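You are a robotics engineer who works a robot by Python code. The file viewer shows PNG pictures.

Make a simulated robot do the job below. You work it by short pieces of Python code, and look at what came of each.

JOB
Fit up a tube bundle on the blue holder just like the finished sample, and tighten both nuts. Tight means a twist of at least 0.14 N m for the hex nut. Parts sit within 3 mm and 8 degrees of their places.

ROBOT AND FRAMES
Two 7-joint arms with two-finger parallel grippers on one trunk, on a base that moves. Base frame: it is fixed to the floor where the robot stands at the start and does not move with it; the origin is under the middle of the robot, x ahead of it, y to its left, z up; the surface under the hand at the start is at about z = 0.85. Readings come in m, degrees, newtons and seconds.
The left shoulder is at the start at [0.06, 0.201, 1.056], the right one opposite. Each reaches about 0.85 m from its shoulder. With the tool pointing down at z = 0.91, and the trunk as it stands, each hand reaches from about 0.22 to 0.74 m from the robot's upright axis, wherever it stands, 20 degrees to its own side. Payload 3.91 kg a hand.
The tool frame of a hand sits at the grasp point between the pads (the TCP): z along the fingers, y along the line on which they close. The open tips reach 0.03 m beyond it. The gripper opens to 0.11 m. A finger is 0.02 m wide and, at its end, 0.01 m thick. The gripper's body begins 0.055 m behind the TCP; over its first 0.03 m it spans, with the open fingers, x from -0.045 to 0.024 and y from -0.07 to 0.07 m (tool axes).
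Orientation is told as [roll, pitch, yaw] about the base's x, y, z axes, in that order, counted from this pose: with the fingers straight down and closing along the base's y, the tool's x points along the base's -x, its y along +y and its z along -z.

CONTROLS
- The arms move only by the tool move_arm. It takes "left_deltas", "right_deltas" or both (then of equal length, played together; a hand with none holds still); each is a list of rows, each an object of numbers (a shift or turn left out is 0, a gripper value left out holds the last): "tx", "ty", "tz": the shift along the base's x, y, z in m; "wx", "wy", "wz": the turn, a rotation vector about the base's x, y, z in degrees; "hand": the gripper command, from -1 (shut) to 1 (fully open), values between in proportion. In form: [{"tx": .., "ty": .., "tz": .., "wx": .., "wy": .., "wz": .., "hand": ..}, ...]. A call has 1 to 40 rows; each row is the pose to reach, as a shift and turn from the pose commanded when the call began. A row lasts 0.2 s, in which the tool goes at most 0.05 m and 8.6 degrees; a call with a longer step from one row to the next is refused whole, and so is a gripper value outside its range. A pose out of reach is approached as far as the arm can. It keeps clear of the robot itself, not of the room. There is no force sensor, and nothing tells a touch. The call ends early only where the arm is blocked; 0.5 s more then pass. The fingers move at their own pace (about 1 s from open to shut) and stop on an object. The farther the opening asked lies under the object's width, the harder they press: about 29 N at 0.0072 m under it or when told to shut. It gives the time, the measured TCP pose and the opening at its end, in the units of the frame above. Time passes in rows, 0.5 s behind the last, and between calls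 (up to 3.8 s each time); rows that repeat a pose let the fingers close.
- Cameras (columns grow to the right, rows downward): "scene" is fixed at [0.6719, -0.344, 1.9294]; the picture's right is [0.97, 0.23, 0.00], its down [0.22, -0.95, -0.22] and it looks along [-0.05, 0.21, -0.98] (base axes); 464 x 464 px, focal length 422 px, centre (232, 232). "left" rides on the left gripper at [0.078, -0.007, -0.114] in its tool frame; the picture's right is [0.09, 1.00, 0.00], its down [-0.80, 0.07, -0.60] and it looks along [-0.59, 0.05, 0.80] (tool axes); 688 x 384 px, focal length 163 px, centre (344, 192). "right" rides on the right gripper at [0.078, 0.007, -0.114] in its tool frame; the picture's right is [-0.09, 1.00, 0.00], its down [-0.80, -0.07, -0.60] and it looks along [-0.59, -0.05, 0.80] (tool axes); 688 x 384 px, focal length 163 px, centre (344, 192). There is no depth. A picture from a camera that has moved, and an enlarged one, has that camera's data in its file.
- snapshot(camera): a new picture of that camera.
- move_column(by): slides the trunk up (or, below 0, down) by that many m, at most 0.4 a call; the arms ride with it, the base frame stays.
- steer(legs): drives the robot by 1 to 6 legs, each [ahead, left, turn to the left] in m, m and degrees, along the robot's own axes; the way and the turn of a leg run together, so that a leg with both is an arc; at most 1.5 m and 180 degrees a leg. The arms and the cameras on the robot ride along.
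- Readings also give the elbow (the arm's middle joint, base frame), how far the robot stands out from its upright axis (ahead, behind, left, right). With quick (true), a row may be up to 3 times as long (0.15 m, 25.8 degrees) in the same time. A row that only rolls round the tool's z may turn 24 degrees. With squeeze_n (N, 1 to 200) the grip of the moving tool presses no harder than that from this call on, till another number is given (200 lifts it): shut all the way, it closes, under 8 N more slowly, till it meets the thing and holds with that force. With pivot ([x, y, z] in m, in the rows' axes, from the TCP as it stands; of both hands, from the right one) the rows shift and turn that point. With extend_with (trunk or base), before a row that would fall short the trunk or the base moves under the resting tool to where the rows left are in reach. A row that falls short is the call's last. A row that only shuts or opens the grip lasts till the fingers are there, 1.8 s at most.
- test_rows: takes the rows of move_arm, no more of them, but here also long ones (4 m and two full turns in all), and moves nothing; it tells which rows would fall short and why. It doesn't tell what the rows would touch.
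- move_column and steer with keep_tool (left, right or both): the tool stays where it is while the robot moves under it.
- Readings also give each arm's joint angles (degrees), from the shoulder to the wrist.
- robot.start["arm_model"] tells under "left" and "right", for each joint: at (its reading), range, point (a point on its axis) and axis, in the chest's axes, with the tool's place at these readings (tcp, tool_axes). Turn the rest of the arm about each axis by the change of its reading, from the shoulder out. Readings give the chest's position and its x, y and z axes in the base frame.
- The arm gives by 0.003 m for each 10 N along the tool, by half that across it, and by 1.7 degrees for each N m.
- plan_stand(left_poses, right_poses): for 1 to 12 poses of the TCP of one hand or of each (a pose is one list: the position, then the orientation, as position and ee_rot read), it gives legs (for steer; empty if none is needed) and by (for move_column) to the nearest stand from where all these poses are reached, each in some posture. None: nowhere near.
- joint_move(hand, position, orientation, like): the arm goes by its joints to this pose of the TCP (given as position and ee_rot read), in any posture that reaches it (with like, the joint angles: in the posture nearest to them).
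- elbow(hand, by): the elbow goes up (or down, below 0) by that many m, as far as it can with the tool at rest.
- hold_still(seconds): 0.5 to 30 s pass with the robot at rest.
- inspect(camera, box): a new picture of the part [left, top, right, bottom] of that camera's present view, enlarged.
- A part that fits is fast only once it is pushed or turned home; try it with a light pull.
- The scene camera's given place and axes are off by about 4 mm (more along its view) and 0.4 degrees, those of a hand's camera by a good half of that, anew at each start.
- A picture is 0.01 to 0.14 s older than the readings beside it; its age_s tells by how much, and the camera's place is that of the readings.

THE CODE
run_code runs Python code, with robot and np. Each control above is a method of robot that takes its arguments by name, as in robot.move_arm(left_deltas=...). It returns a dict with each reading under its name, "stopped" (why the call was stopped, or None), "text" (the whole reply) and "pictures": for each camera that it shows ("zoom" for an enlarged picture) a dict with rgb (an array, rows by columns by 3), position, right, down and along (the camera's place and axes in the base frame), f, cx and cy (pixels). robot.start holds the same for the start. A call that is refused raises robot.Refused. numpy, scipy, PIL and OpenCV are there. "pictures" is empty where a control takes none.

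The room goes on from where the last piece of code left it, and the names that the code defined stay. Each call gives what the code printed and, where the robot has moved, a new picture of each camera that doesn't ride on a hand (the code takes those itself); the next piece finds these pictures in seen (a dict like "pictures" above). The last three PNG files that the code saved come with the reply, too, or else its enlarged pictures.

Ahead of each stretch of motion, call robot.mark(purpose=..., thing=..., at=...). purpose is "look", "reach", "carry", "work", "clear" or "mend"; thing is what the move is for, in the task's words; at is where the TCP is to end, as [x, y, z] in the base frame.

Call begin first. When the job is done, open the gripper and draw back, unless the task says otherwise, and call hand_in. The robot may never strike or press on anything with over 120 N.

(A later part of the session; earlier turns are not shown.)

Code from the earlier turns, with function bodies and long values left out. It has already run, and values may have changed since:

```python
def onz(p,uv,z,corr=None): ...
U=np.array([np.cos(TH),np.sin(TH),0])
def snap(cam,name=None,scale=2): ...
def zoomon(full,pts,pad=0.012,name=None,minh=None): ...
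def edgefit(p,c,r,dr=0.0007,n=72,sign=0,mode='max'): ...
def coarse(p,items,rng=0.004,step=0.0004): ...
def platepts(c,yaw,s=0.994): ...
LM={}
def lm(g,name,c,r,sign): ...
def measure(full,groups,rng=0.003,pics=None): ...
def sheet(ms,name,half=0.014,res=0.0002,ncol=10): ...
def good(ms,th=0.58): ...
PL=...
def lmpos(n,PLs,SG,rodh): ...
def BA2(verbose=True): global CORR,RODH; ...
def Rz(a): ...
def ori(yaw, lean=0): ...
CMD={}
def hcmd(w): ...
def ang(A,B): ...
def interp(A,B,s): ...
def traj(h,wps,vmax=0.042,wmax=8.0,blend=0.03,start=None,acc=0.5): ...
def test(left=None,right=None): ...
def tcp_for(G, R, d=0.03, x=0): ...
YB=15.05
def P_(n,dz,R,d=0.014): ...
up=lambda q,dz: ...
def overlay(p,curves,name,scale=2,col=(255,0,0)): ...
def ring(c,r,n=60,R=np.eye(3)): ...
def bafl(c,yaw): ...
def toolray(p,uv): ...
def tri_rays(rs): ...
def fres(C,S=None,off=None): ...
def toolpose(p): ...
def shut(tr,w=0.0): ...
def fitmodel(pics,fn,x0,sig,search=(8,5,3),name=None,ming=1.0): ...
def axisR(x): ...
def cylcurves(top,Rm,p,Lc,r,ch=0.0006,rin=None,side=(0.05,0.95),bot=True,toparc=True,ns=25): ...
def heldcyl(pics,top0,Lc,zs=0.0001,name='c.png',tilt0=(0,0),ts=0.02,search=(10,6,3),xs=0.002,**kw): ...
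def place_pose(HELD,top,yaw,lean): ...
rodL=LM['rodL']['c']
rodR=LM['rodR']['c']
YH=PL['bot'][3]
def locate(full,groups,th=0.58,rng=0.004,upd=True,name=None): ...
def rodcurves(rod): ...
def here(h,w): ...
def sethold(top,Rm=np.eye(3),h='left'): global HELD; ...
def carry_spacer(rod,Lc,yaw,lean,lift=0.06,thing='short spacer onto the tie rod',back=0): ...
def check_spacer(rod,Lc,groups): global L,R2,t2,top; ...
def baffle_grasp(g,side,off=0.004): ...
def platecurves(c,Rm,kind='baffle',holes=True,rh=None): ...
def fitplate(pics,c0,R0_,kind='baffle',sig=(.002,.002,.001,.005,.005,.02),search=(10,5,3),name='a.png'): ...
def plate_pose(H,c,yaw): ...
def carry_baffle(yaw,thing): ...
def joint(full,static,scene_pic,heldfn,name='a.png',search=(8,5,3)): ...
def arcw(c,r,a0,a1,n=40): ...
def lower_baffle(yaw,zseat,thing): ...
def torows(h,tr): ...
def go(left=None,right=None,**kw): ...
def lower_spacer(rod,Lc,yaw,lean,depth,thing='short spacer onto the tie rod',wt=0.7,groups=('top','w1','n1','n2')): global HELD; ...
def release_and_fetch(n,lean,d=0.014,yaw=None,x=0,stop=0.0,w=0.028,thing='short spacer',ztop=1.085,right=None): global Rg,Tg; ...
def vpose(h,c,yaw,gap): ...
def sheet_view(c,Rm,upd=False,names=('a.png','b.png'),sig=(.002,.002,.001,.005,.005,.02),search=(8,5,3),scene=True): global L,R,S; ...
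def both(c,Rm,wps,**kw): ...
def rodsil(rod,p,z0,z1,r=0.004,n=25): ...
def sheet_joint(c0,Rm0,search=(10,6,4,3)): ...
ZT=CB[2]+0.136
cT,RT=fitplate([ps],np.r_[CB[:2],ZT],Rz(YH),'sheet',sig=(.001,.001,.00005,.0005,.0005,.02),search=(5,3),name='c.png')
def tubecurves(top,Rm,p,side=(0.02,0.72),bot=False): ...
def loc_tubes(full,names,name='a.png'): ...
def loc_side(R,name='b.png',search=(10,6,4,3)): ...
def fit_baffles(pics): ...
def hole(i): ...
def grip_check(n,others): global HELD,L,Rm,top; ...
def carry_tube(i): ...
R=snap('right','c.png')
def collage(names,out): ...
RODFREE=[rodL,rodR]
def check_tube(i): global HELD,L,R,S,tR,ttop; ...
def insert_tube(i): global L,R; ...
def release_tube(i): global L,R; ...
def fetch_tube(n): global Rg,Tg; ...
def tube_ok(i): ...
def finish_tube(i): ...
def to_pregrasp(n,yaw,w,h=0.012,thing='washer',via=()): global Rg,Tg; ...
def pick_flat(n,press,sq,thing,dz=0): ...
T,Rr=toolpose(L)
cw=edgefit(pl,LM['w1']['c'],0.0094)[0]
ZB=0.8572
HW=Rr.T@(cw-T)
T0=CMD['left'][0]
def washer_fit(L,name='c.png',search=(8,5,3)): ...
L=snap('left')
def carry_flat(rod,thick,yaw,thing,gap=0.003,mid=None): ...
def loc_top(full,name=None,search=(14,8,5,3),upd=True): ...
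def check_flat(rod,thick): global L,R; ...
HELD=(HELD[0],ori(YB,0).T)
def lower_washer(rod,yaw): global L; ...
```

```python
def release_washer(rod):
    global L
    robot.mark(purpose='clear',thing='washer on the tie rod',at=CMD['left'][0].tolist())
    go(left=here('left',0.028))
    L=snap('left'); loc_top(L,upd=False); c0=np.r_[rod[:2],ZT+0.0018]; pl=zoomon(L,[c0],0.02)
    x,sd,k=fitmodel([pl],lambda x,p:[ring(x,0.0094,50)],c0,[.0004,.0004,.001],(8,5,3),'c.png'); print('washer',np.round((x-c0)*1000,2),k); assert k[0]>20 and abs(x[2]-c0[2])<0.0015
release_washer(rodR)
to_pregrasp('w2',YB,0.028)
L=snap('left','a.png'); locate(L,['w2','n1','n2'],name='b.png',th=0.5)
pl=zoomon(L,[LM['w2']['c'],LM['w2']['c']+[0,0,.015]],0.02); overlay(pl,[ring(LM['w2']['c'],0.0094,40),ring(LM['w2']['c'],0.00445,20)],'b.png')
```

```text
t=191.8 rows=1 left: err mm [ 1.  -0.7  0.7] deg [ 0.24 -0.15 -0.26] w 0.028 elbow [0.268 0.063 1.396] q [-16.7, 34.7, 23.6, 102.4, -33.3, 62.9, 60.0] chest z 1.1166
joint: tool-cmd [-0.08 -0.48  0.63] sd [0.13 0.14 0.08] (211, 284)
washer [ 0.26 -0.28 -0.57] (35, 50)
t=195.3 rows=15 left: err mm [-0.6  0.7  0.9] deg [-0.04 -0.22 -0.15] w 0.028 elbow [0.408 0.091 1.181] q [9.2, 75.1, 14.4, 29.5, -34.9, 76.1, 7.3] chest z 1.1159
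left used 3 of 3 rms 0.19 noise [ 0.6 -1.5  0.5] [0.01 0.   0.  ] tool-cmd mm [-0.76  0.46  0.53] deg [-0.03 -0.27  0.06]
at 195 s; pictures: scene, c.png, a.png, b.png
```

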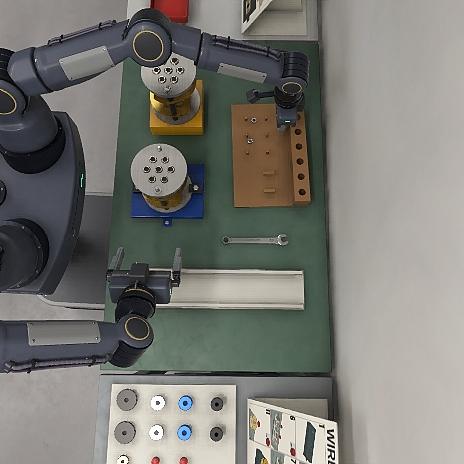

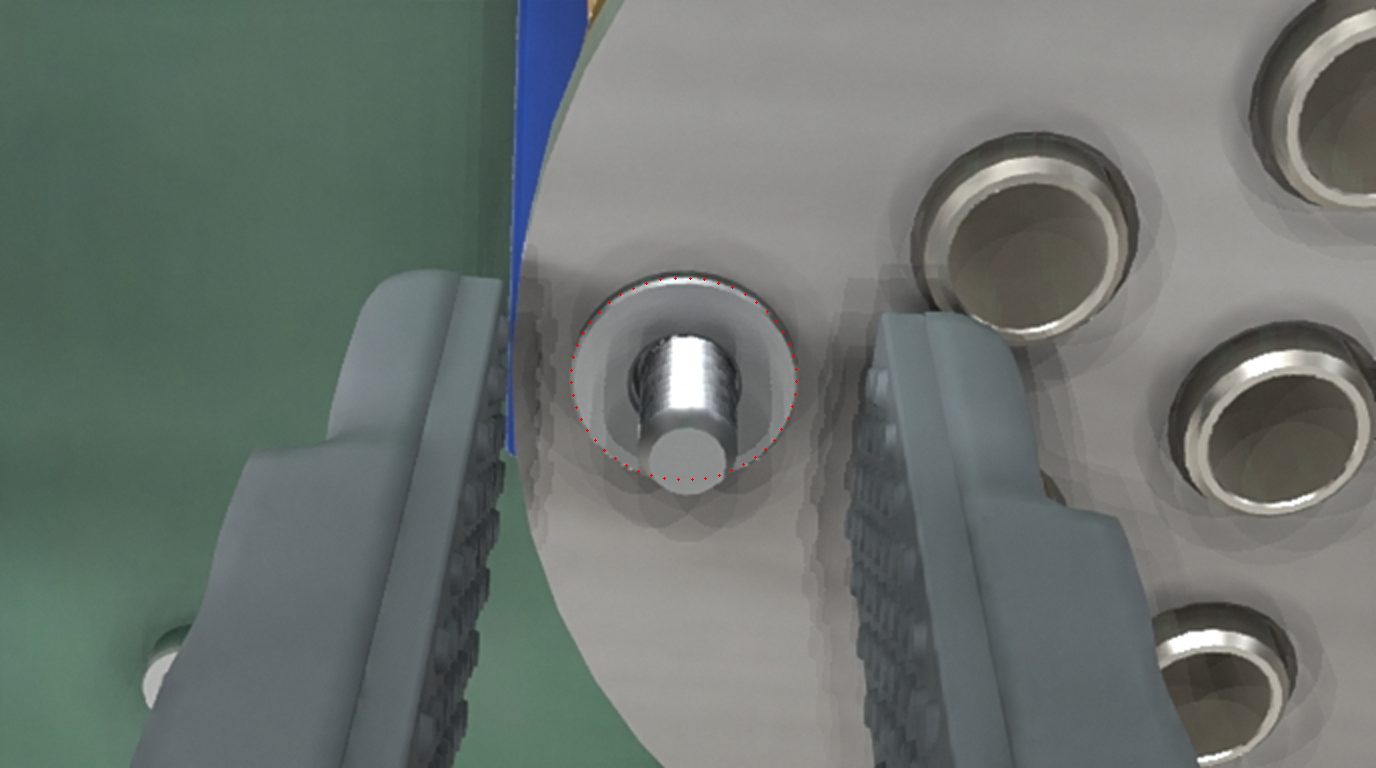

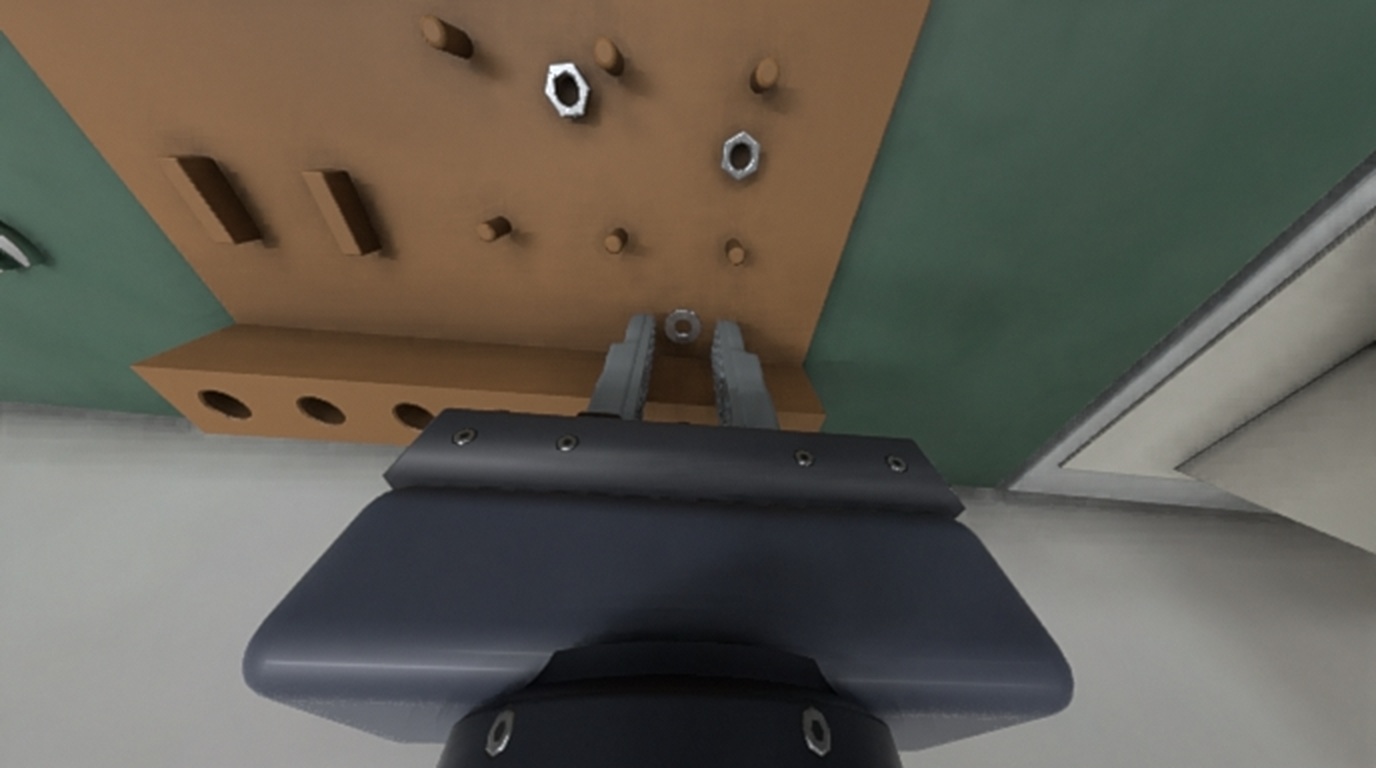

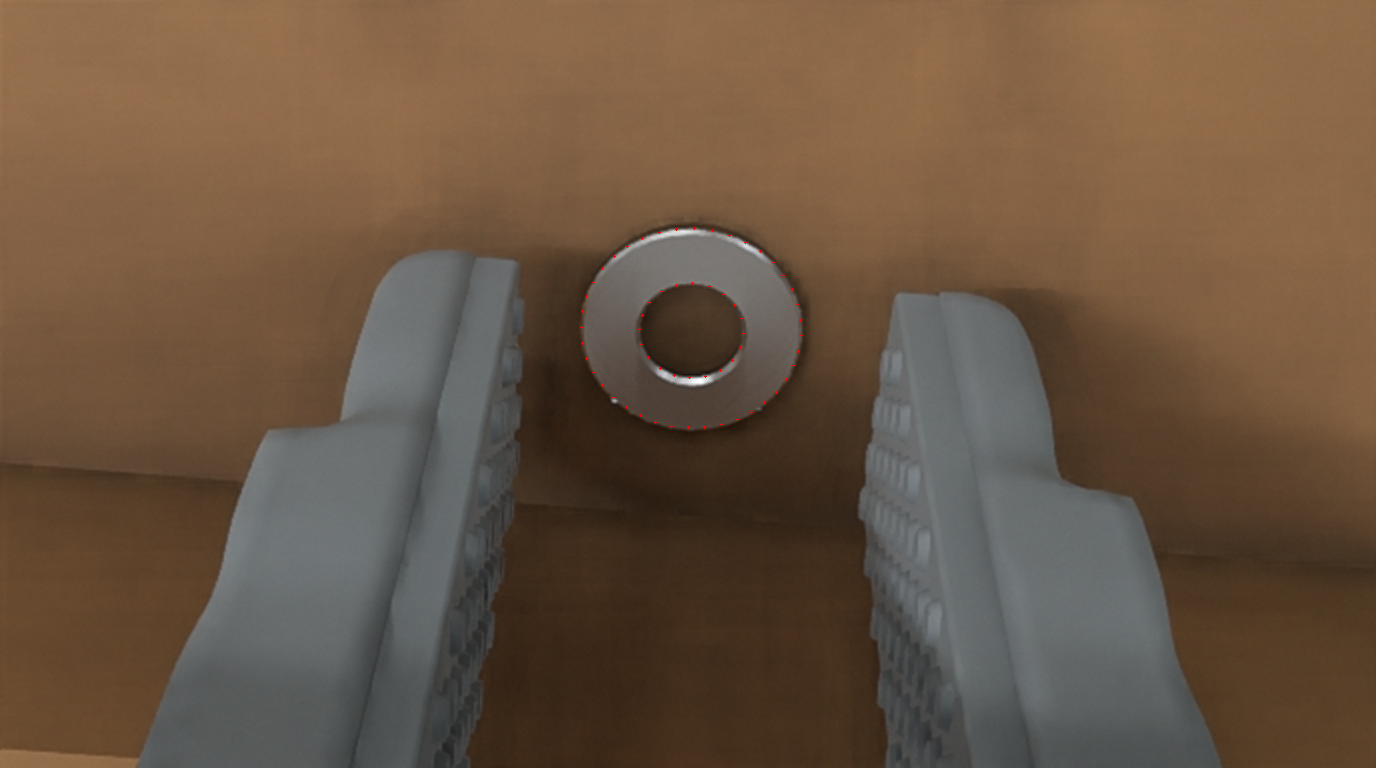

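```python
def hexcurves(c,yaw,af=0.013,Rm=np.eye(3),f=(0.15,0.85),n=8):
    cs=[]
    for k in range(6):
        a=np.radians(yaw+60*k); nn=np.array([np.cos(a),np.sin(a),0]); t=np.array([-nn[1],nn[0],0])
        cs.append(c+(nn*af/2+t*(np.linspace(*f,n)[:,None]-0.5)*af/np.sqrt(3))@Rm.T)
    return cs
def fit_nut(pics,c0,sig=(.0005,.0005,.0001),yaws=(0,15,30,45),name=None,search=(8,5,3)):
    best=None; fn=lambda x,p:hexcurves(x[:3],np.degrees(x[3]))+[ring(x[:3],0.0043,30)]
    for y in yaws:
        x,sd,k=fitmodel(pics,fn,np.r_[c0,np.radians(y)],[*sig,0.3],search)
        if best is None or k[0]>best[2][0]: best=(x,sd,k)
    x,sd,k=best
    if name: overlay(pics[0],fn(x,pics[0]),name,1)
    return x[:3],np.degrees(x[3])%60,k
NY={}
for n,nm in (('n1','x1.png'),('n2','x2.png')):
    p=zoomon(L,[LM[n]['c']],0.02); c,y,k=fit_nut([p],LM[n]['c'],name=nm); NY[n]=y; print(n,(c-LM[n]['c'])*1000,y,k)
collage(['x1.png','x2.png'],'n.png')
PINS=[onz(L,np.array(px)/2,ZB+0.016) for px in [(432,29),(607,51),(766,71),(487,233),(614,243),(737,256)]]
for n in ('n1','n2'): print(n,[np.round((q-LM[n]['c'])[:2]*1000,1).tolist() for q in PINS if np.linalg.norm((q-LM[n]['c'])[:2])<0.045])
pick_flat('w2',0.0005,14,'washer')
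L=snap('left'); locate(L,['n1','n2'],upd=False)
pl=zoomon(L,[LM['w2']['c']],0.02); T,Rr=toolpose(L); cw=edgefit(pl,LM['w2']['c'],0.0094,dr=0.001)[0]; print('washer top in tool',Rr.T@(cw-T)*1000,'tips z',T[2]-0.03)
HELD=(Rr.T@(cw-T),ori(YB,0).T); washer_fit(L)
```

```text
n1 [ 0.0427 -0.0389  0.0003] 23.72105218648292 (50, 78)
n2 [ 0.0053  0.0358 -0.043 ] 47.39518481359984 (61, 78)
n1 [[-0.2, -35.9], [-13.2, 12.9]]
n2 [[-22.1, -3.5], [30.6, 11.7]]
t=197.4 rows=4 left: err mm [-0.2 -0.7  0.5] deg [ 0.1   0.03 -0.05] w 0.018 elbow [0.41  0.09  1.174] q [9.3, 76.9, 14.1, 28.0, -34.8, 75.8, 7.0] chest z 1.1159
left used 2 of 2 rms 0.32 noise [-0.2 -0.3  0.5] [-0.    0.   -0.01] tool-cmd mm [ 0.65 -0.59  1.49] deg [-0.02  0.01  0.11]
washer top in tool [ 1.7522  0.1089 29.0339] tips z 0.8581943827998267
washer shift [-0.18 -0.05  0.22] tilt [ 0.5 -1.1] [0.8 0.6] (62, 80)
at 197 s; pictures: scene, n.png, c.png
```

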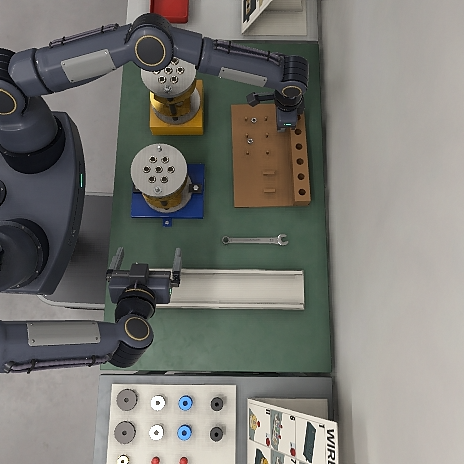

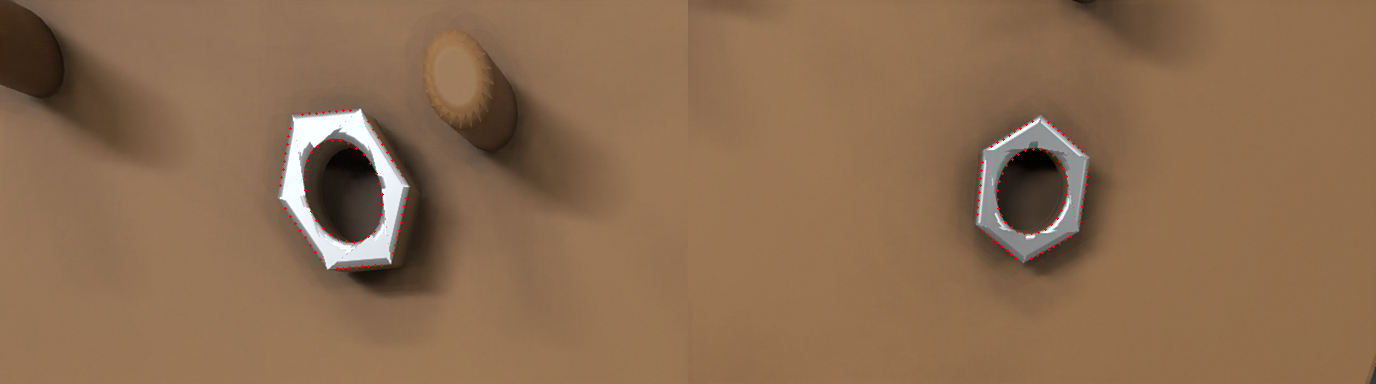

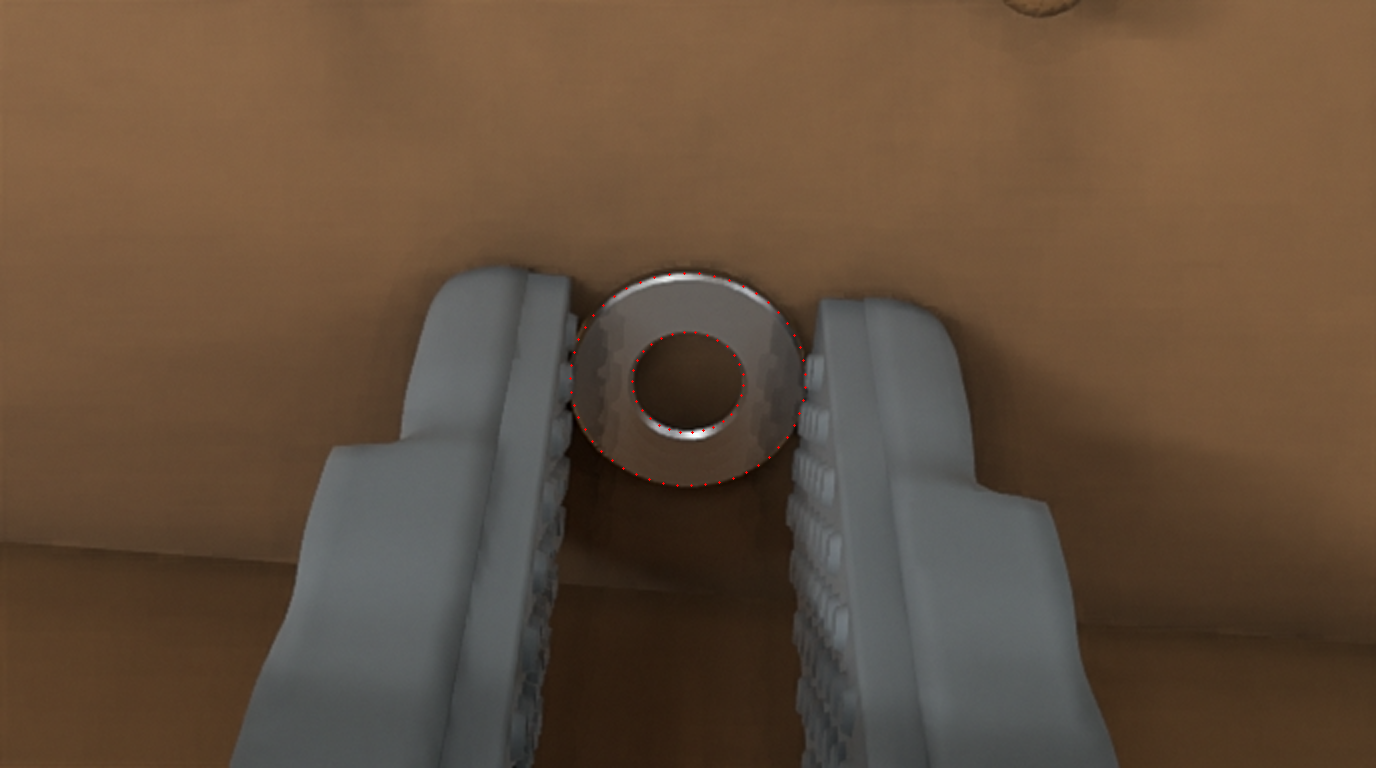

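```python
def carry_flat(rod,thick,yaw,thing,gap=0.003,pull=0.01,dry=False):
    Tp,Rp=place_pose(HELD,rod+[0,0,thick+gap],yaw,0); T0=CMD['left'][0]
    d=(Tp-T0)[:2]; d/=np.linalg.norm(d)
    wp=[dict(T=T0+[0,0,0.03],b=0.012),dict(T=np.r_[T0[:2]+pull*d,Tp[2]+0.02],b=0.08),dict(T=Tp+[0,0,0.016],R=Rp,b=0.012),dict(T=Tp,v=0.008)]
    tr=traj('left',wp)
    if dry: return robot.test_rows(left_deltas=torows('left',tr[:40]))['text'],tr
    robot.mark(purpose='carry',thing=thing,at=Tp.tolist())
    go(left=tr)
for pull in (0.03,0.06,0.1):
    tx,tr=carry_flat(rodL,0.0018,YH,'',pull=pull,dry=True); print(pull,len(tr),tx[:300])
    if 'every row is in reach' in tx: break
print(np.round([t[0] for t in tr],3)); print(RODFREE)
if 'every row is in reach' in tx:
    carry_flat(rodL,0.0018,YH,'washer onto the tie rod',pull=pull)
    check_flat(rodL,0.0018); washer_fit(L)
```

```text
0.03 15 every row is in reach
[[0.682 0.22  0.908]
 [0.677 0.217 0.945]
 [0.672 0.212 0.985]
 [0.665 0.207 1.023]
 [0.648 0.194 1.057]
 [0.621 0.172 1.075]
 [0.59  0.148 1.079]
 [0.558 0.123 1.078]
 [0.527 0.098 1.078]
 [0.496 0.074 1.077]
 [0.464 0.049 1.076]
 [0.436 0.027 1.076]
 [0.422 0.016 1.074]
 [0.42  0.014 1.067]
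 [0.42  0.014 1.06 ]]
[array([0.418 , 0.0138, 1.0259]), array([ 0.4403, -0.0837,  1.0259])]
t=200.7 rows=15 left: err mm [ 1.4 -2.1  1.1] deg [ 0.12 -0.08  0.04] w 0.018 elbow [0.216 0.114 1.414] q [-4.2, 23.2, 22.7, 109.5, -30.8, 62.0, 46.0] chest z 1.1156
joint: tool-cmd [ 0.91 -1.23 -0.41] sd [0.14 0.15 0.09] (219, 284)
part bottom - rod [ 0.91 -1.11  2.59]
washer shift [ 0.02 -0.09 -0.06] tilt [-0.3 -0.7] [0.8 0.7] (50, 80)
at 201 s; pictures: scene, a.png, b.png, c.png
```

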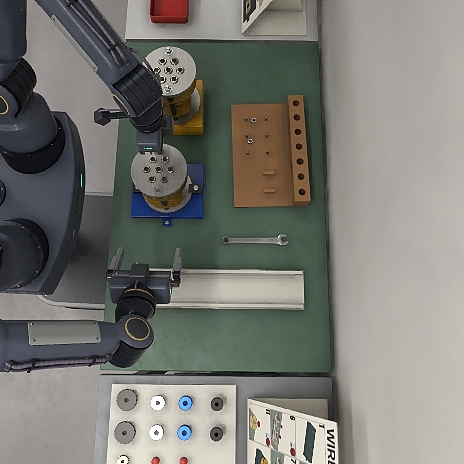

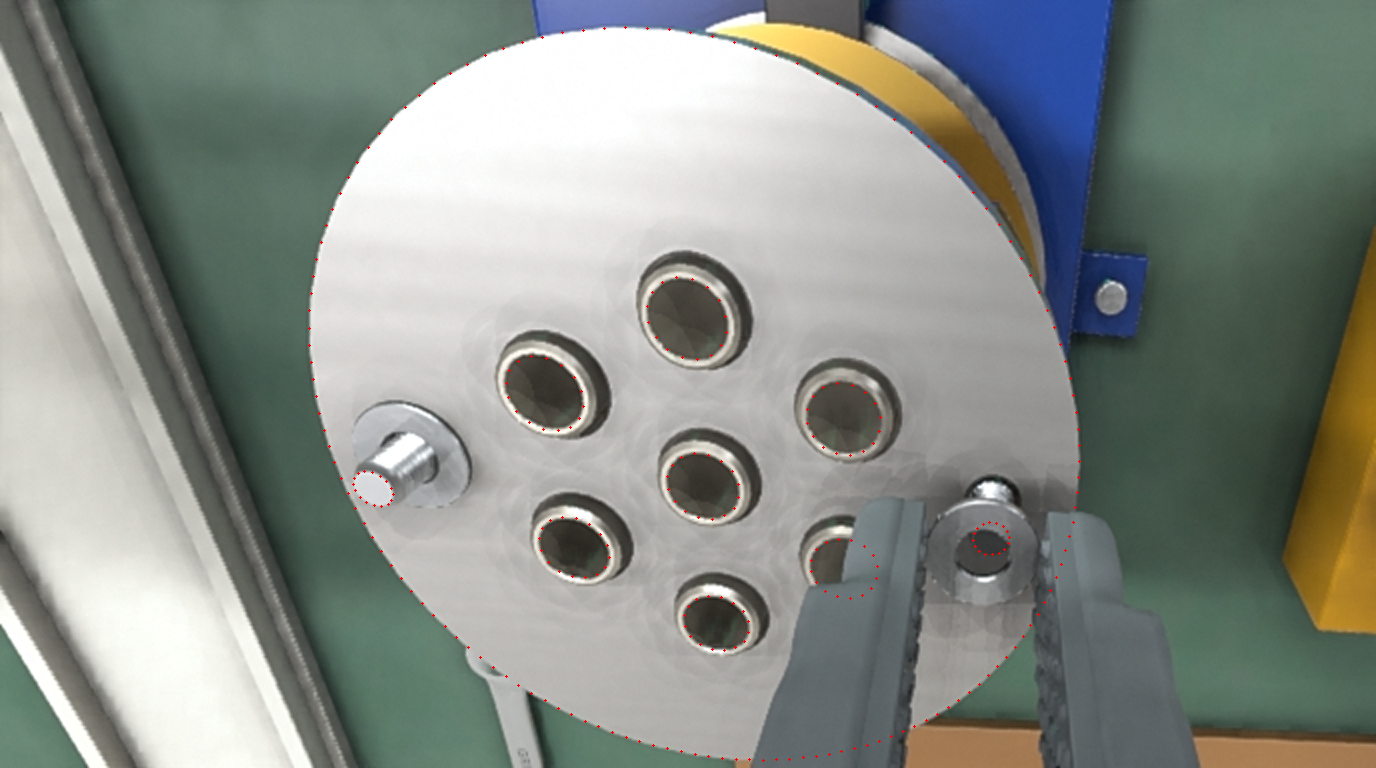

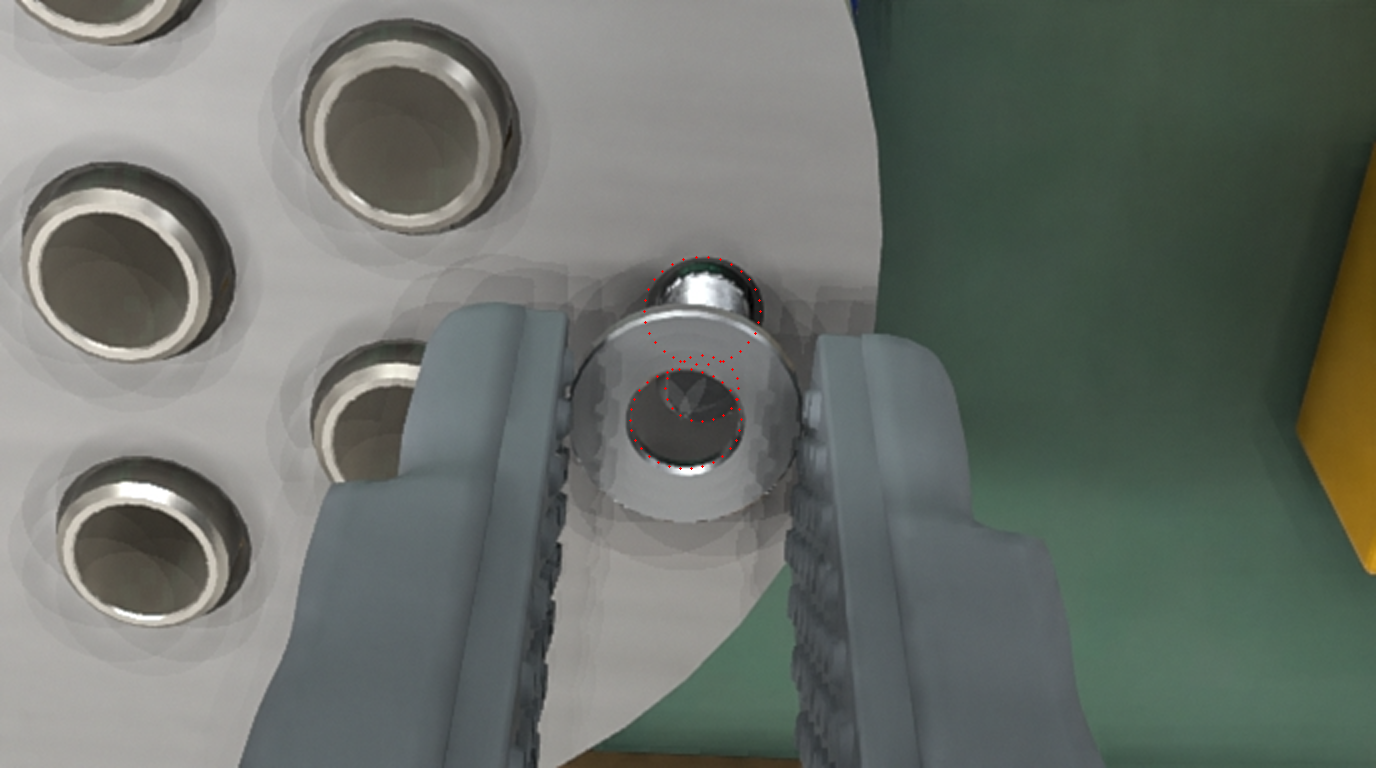

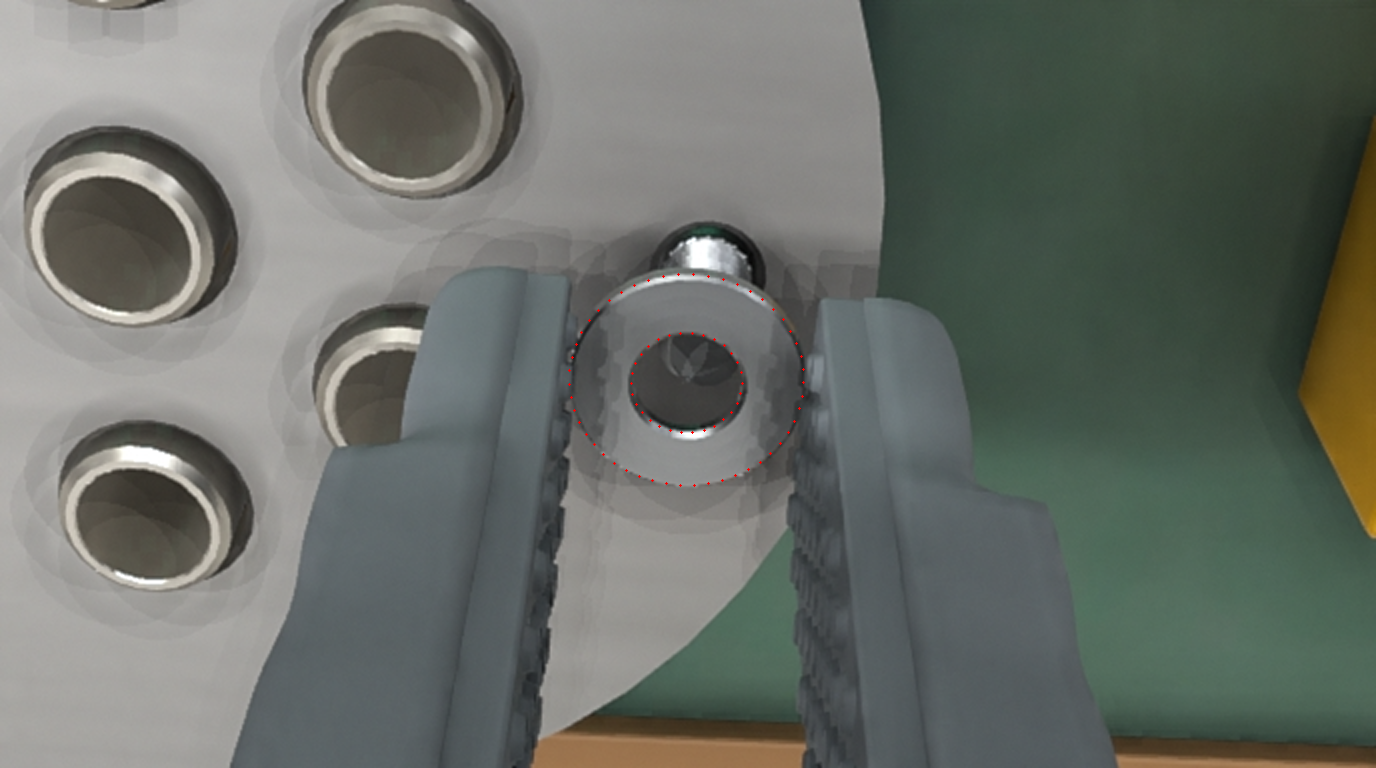

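```python
lower_washer(rodL,YH)
```

```text
t=201.9 rows=4 left: err mm [-0.2  0.7  0.4] deg [ 0.12 -0.08  0.04] w 0.018 elbow [0.226 0.119 1.41 ] q [-2.3, 24.3, 24.1, 110.7, -32.6, 60.4, 47.2] chest z 1.1155
joint: tool-cmd [0.2  0.75 0.64] sd [0.13 0.14 0.09] (221, 284)
washer shift [-0.05  0.14  0.27] tilt [-3.3  0. ] [0.8 0.7] (38, 80)
washer - rod [ 0.16  0.94 -7.05]
at 202 s; pictures: scene, c.png
```

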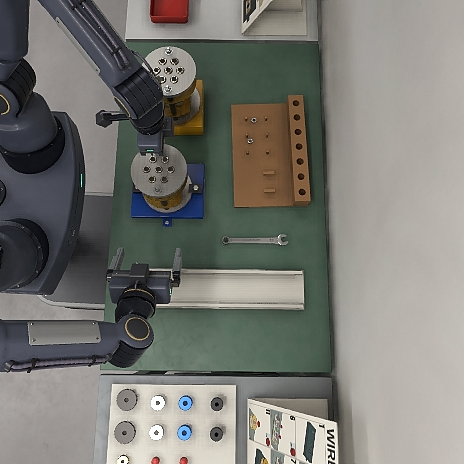

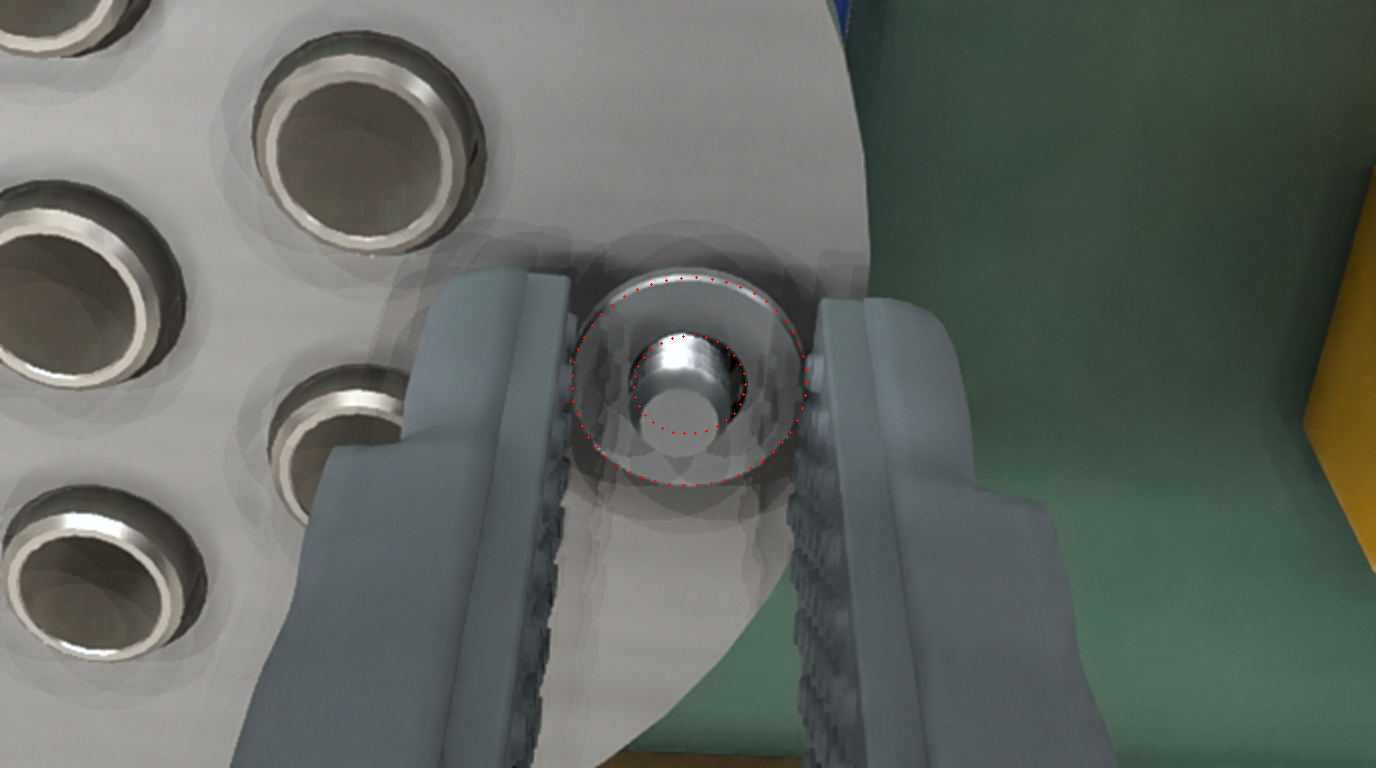

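```python
release_washer(rodL)
print(PINS)
```

```text
t=202.8 rows=1 left: err mm [-0.1  0.7  0.5] deg [-0.1  -0.02  0.04] w 0.0278 elbow [0.226 0.119 1.41 ] q [-2.1, 24.3, 24.1, 110.6, -32.3, 60.3, 46.9] chest z 1.1155
joint: tool-cmd [0.38 0.86 0.79] sd [0.13 0.14 0.09] (223, 284)
washer [ 0.28  0.41 -0.12] (37, 50)
[array([0.61  , 0.1172, 0.8732]), array([0.5969, 0.166 , 0.8732]), array([0.5844, 0.2126, 0.8732]), array([0.6631, 0.1322, 0.8732]), array([0.6495, 0.1797, 0.8732]), array([0.6371, 0.2278, 0.8732])]
at 203 s; pictures: scene, c.png
```

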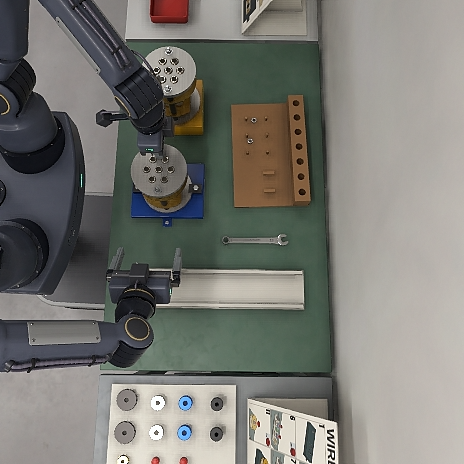

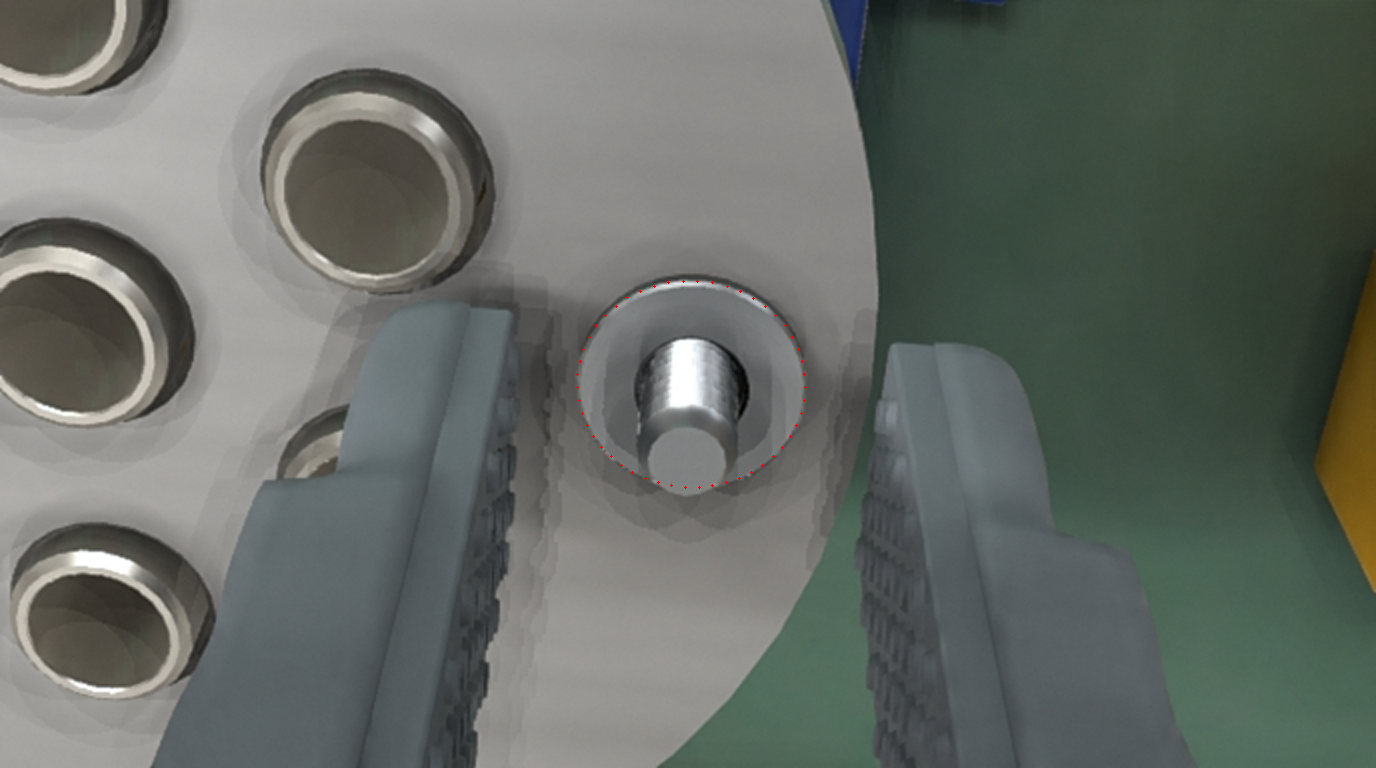

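```python
y1=NY['n1']+90
Rg=ori(y1,0); Tg=np.r_[LM['n1']['c'][:2],ZB+0.03]; T0=CMD['left'][0]
tr=traj('left',[dict(T=np.r_[T0[:2],1.085],b=0.015,w=0.024),dict(T=np.r_[Tg[:2]-0.01*U[:2],1.04],R=ori(y1-30,0),b=0.07),dict(T=Tg+[0,0,0.042],R=Rg,b=0),dict(T=Tg+[0,0,0.022],v=0.015)])
print(len(tr)); print(np.round([t[0] for t in tr],3))
print(robot.test_rows(left_deltas=torows('left',tr))['text'])
print(robot.start['arm_model']['left'])
```

```text
16
[[0.42  0.014 1.07 ]
 [0.433 0.024 1.082]
 [0.453 0.039 1.077]
 [0.473 0.055 1.072]
 [0.493 0.07  1.067]
 [0.513 0.085 1.062]
 [0.533 0.1   1.057]
 [0.553 0.115 1.052]
 [0.57  0.128 1.044]
 [0.584 0.138 1.034]
 [0.597 0.147 1.017]
 [0.604 0.152 0.992]
 [0.607 0.152 0.963]
 [0.609 0.153 0.938]
 [0.61  0.153 0.923]
 [0.61  0.153 0.909]]
every row is in reach
{'at': [-19.99, 9.43, 1.8, 80.78, -19.02, 97.08, 20.63], 'range': [[-129.0, 129.0], [-84.0, 118.0], [-147.0, 147.0], [2.0, 152.0], [-164.0, 164.0], [-115.0, 115.0], [-172.0, 172.0]], 'point': [[0.0586, 0.146, -0.1508], [0.0584, 0.2011, 0.0004], [0.0739, 0.23, 0.0963], [0.11, 0.2975, 0.3202], [0.2027, 0.2626, 0.3327], [0.3997, 0.1884, 0.3592], [0.3998, 0.1885, 0.2892]], 'axis': [[-0.0014, 0.3426, 0.9395], [0.3424, 0.8829, -0.3215], [-0.1526, -0.2854, -0.9462], [0.3714, 0.8707, -0.3225], [-0.9285, 0.3497, -0.125], [0.3524, 0.9359, 0.001], [-0.002, -0.0003, 1.0]], 'slides': [False, False, False, False, False, False, False], 'tcp': [0.4001, 0.1885, 0.1542], 'tool_axes': [[-1.0, 0.0, -0.002], [0.0, 1.0, 0.0003], [0.002, 0.0003, -1.0]]}
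at 203 s; pictures: scene
```

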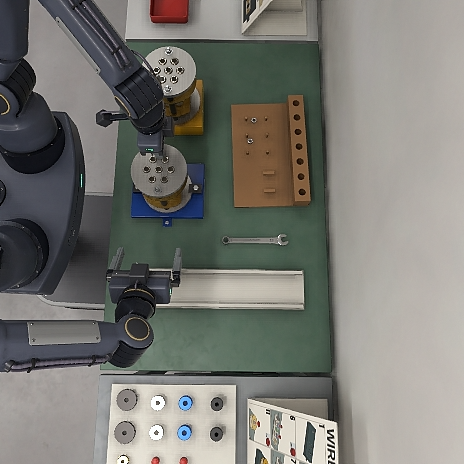

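```python
robot.mark(purpose='reach',thing='hex nut',at=Tg.tolist())
go(left=tr)
L=snap('left','a.png')
print(sorted(set(v['g'] for v in LM.values())))
```

```text
t=206.3 rows=16 left: err mm [ 1.   1.7 -1.1] deg [-0.04  0.09 -0.12] w 0.0241 elbow [0.373 0.076 1.286] q [0.2, 58.0, -2.0, 66.2, -21.9, 57.2, 113.9] chest z 1.1172
['b1', 'b2', 'bot', 'lgA', 'lgB', 'n1', 'n2', 'rodL', 'rodR', 'smp', 'spA', 'spB', 'spC', 'spD', 't1', 't2', 't3', 't4', 't5', 't6', 't7', 'top', 'w1', 'w2']
at 206 s; pictures: scene, a.png
```

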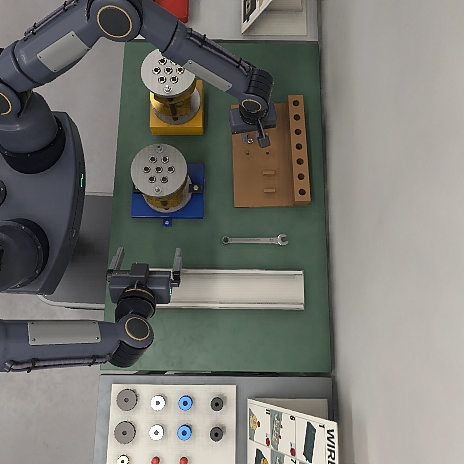

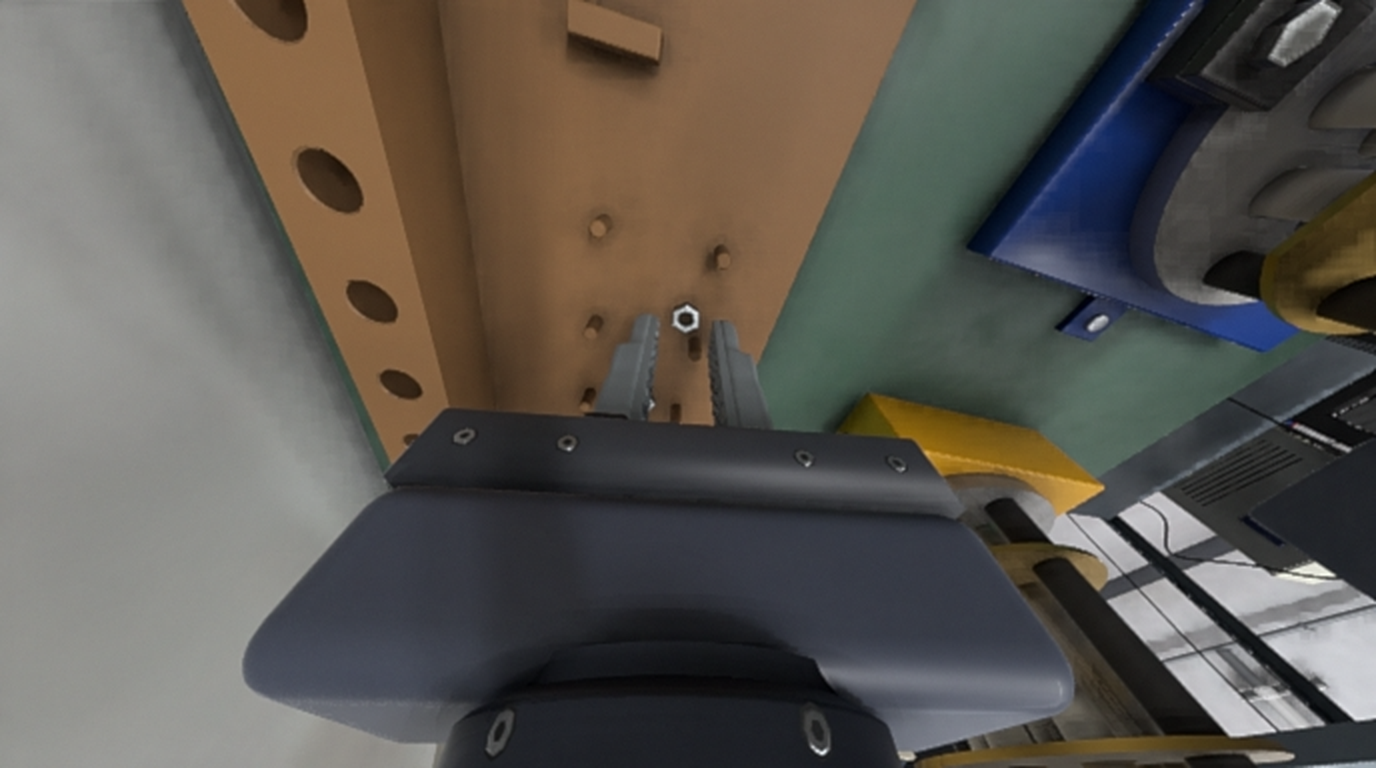

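```python
def loc_nut(L,n,name='b.png',upd=True):
    c=LM[n]['c']; p=zoomon(L,[c],0.02); q=zoomon(L,PINS[:2]+PINS[3:5],0.006)
    keep=list(CMD['left'])
    st=[(p,hexcurves(c,NY[n])+[ring(c,0.0043,30)]),(q,[ring(x,0.003,20) for x in PINS])]
    joint(L,st,None,None,name=name,search=(16,10,5,3))
    overlay(p,st[0][1],'b.png'); overlay(q,st[1][1],'c.png')
    if not upd: CMD['left']=keep
    return p
p=loc_nut(L,'n1',upd=False)
print(fit_nut([p],LM['n1']['c']), LM['n1']['c'])
```

```text
joint: tool-cmd [-0.51  2.34 -0.58] sd [0.15 0.15 0.15] (62, 198)
(array([0.6099, 0.1534, 0.8637]), np.float64(25.19525198583107), (45, 78)) [0.6101 0.1531 0.8637]
at 206 s; pictures: 1b.png, b.png, c.png
```

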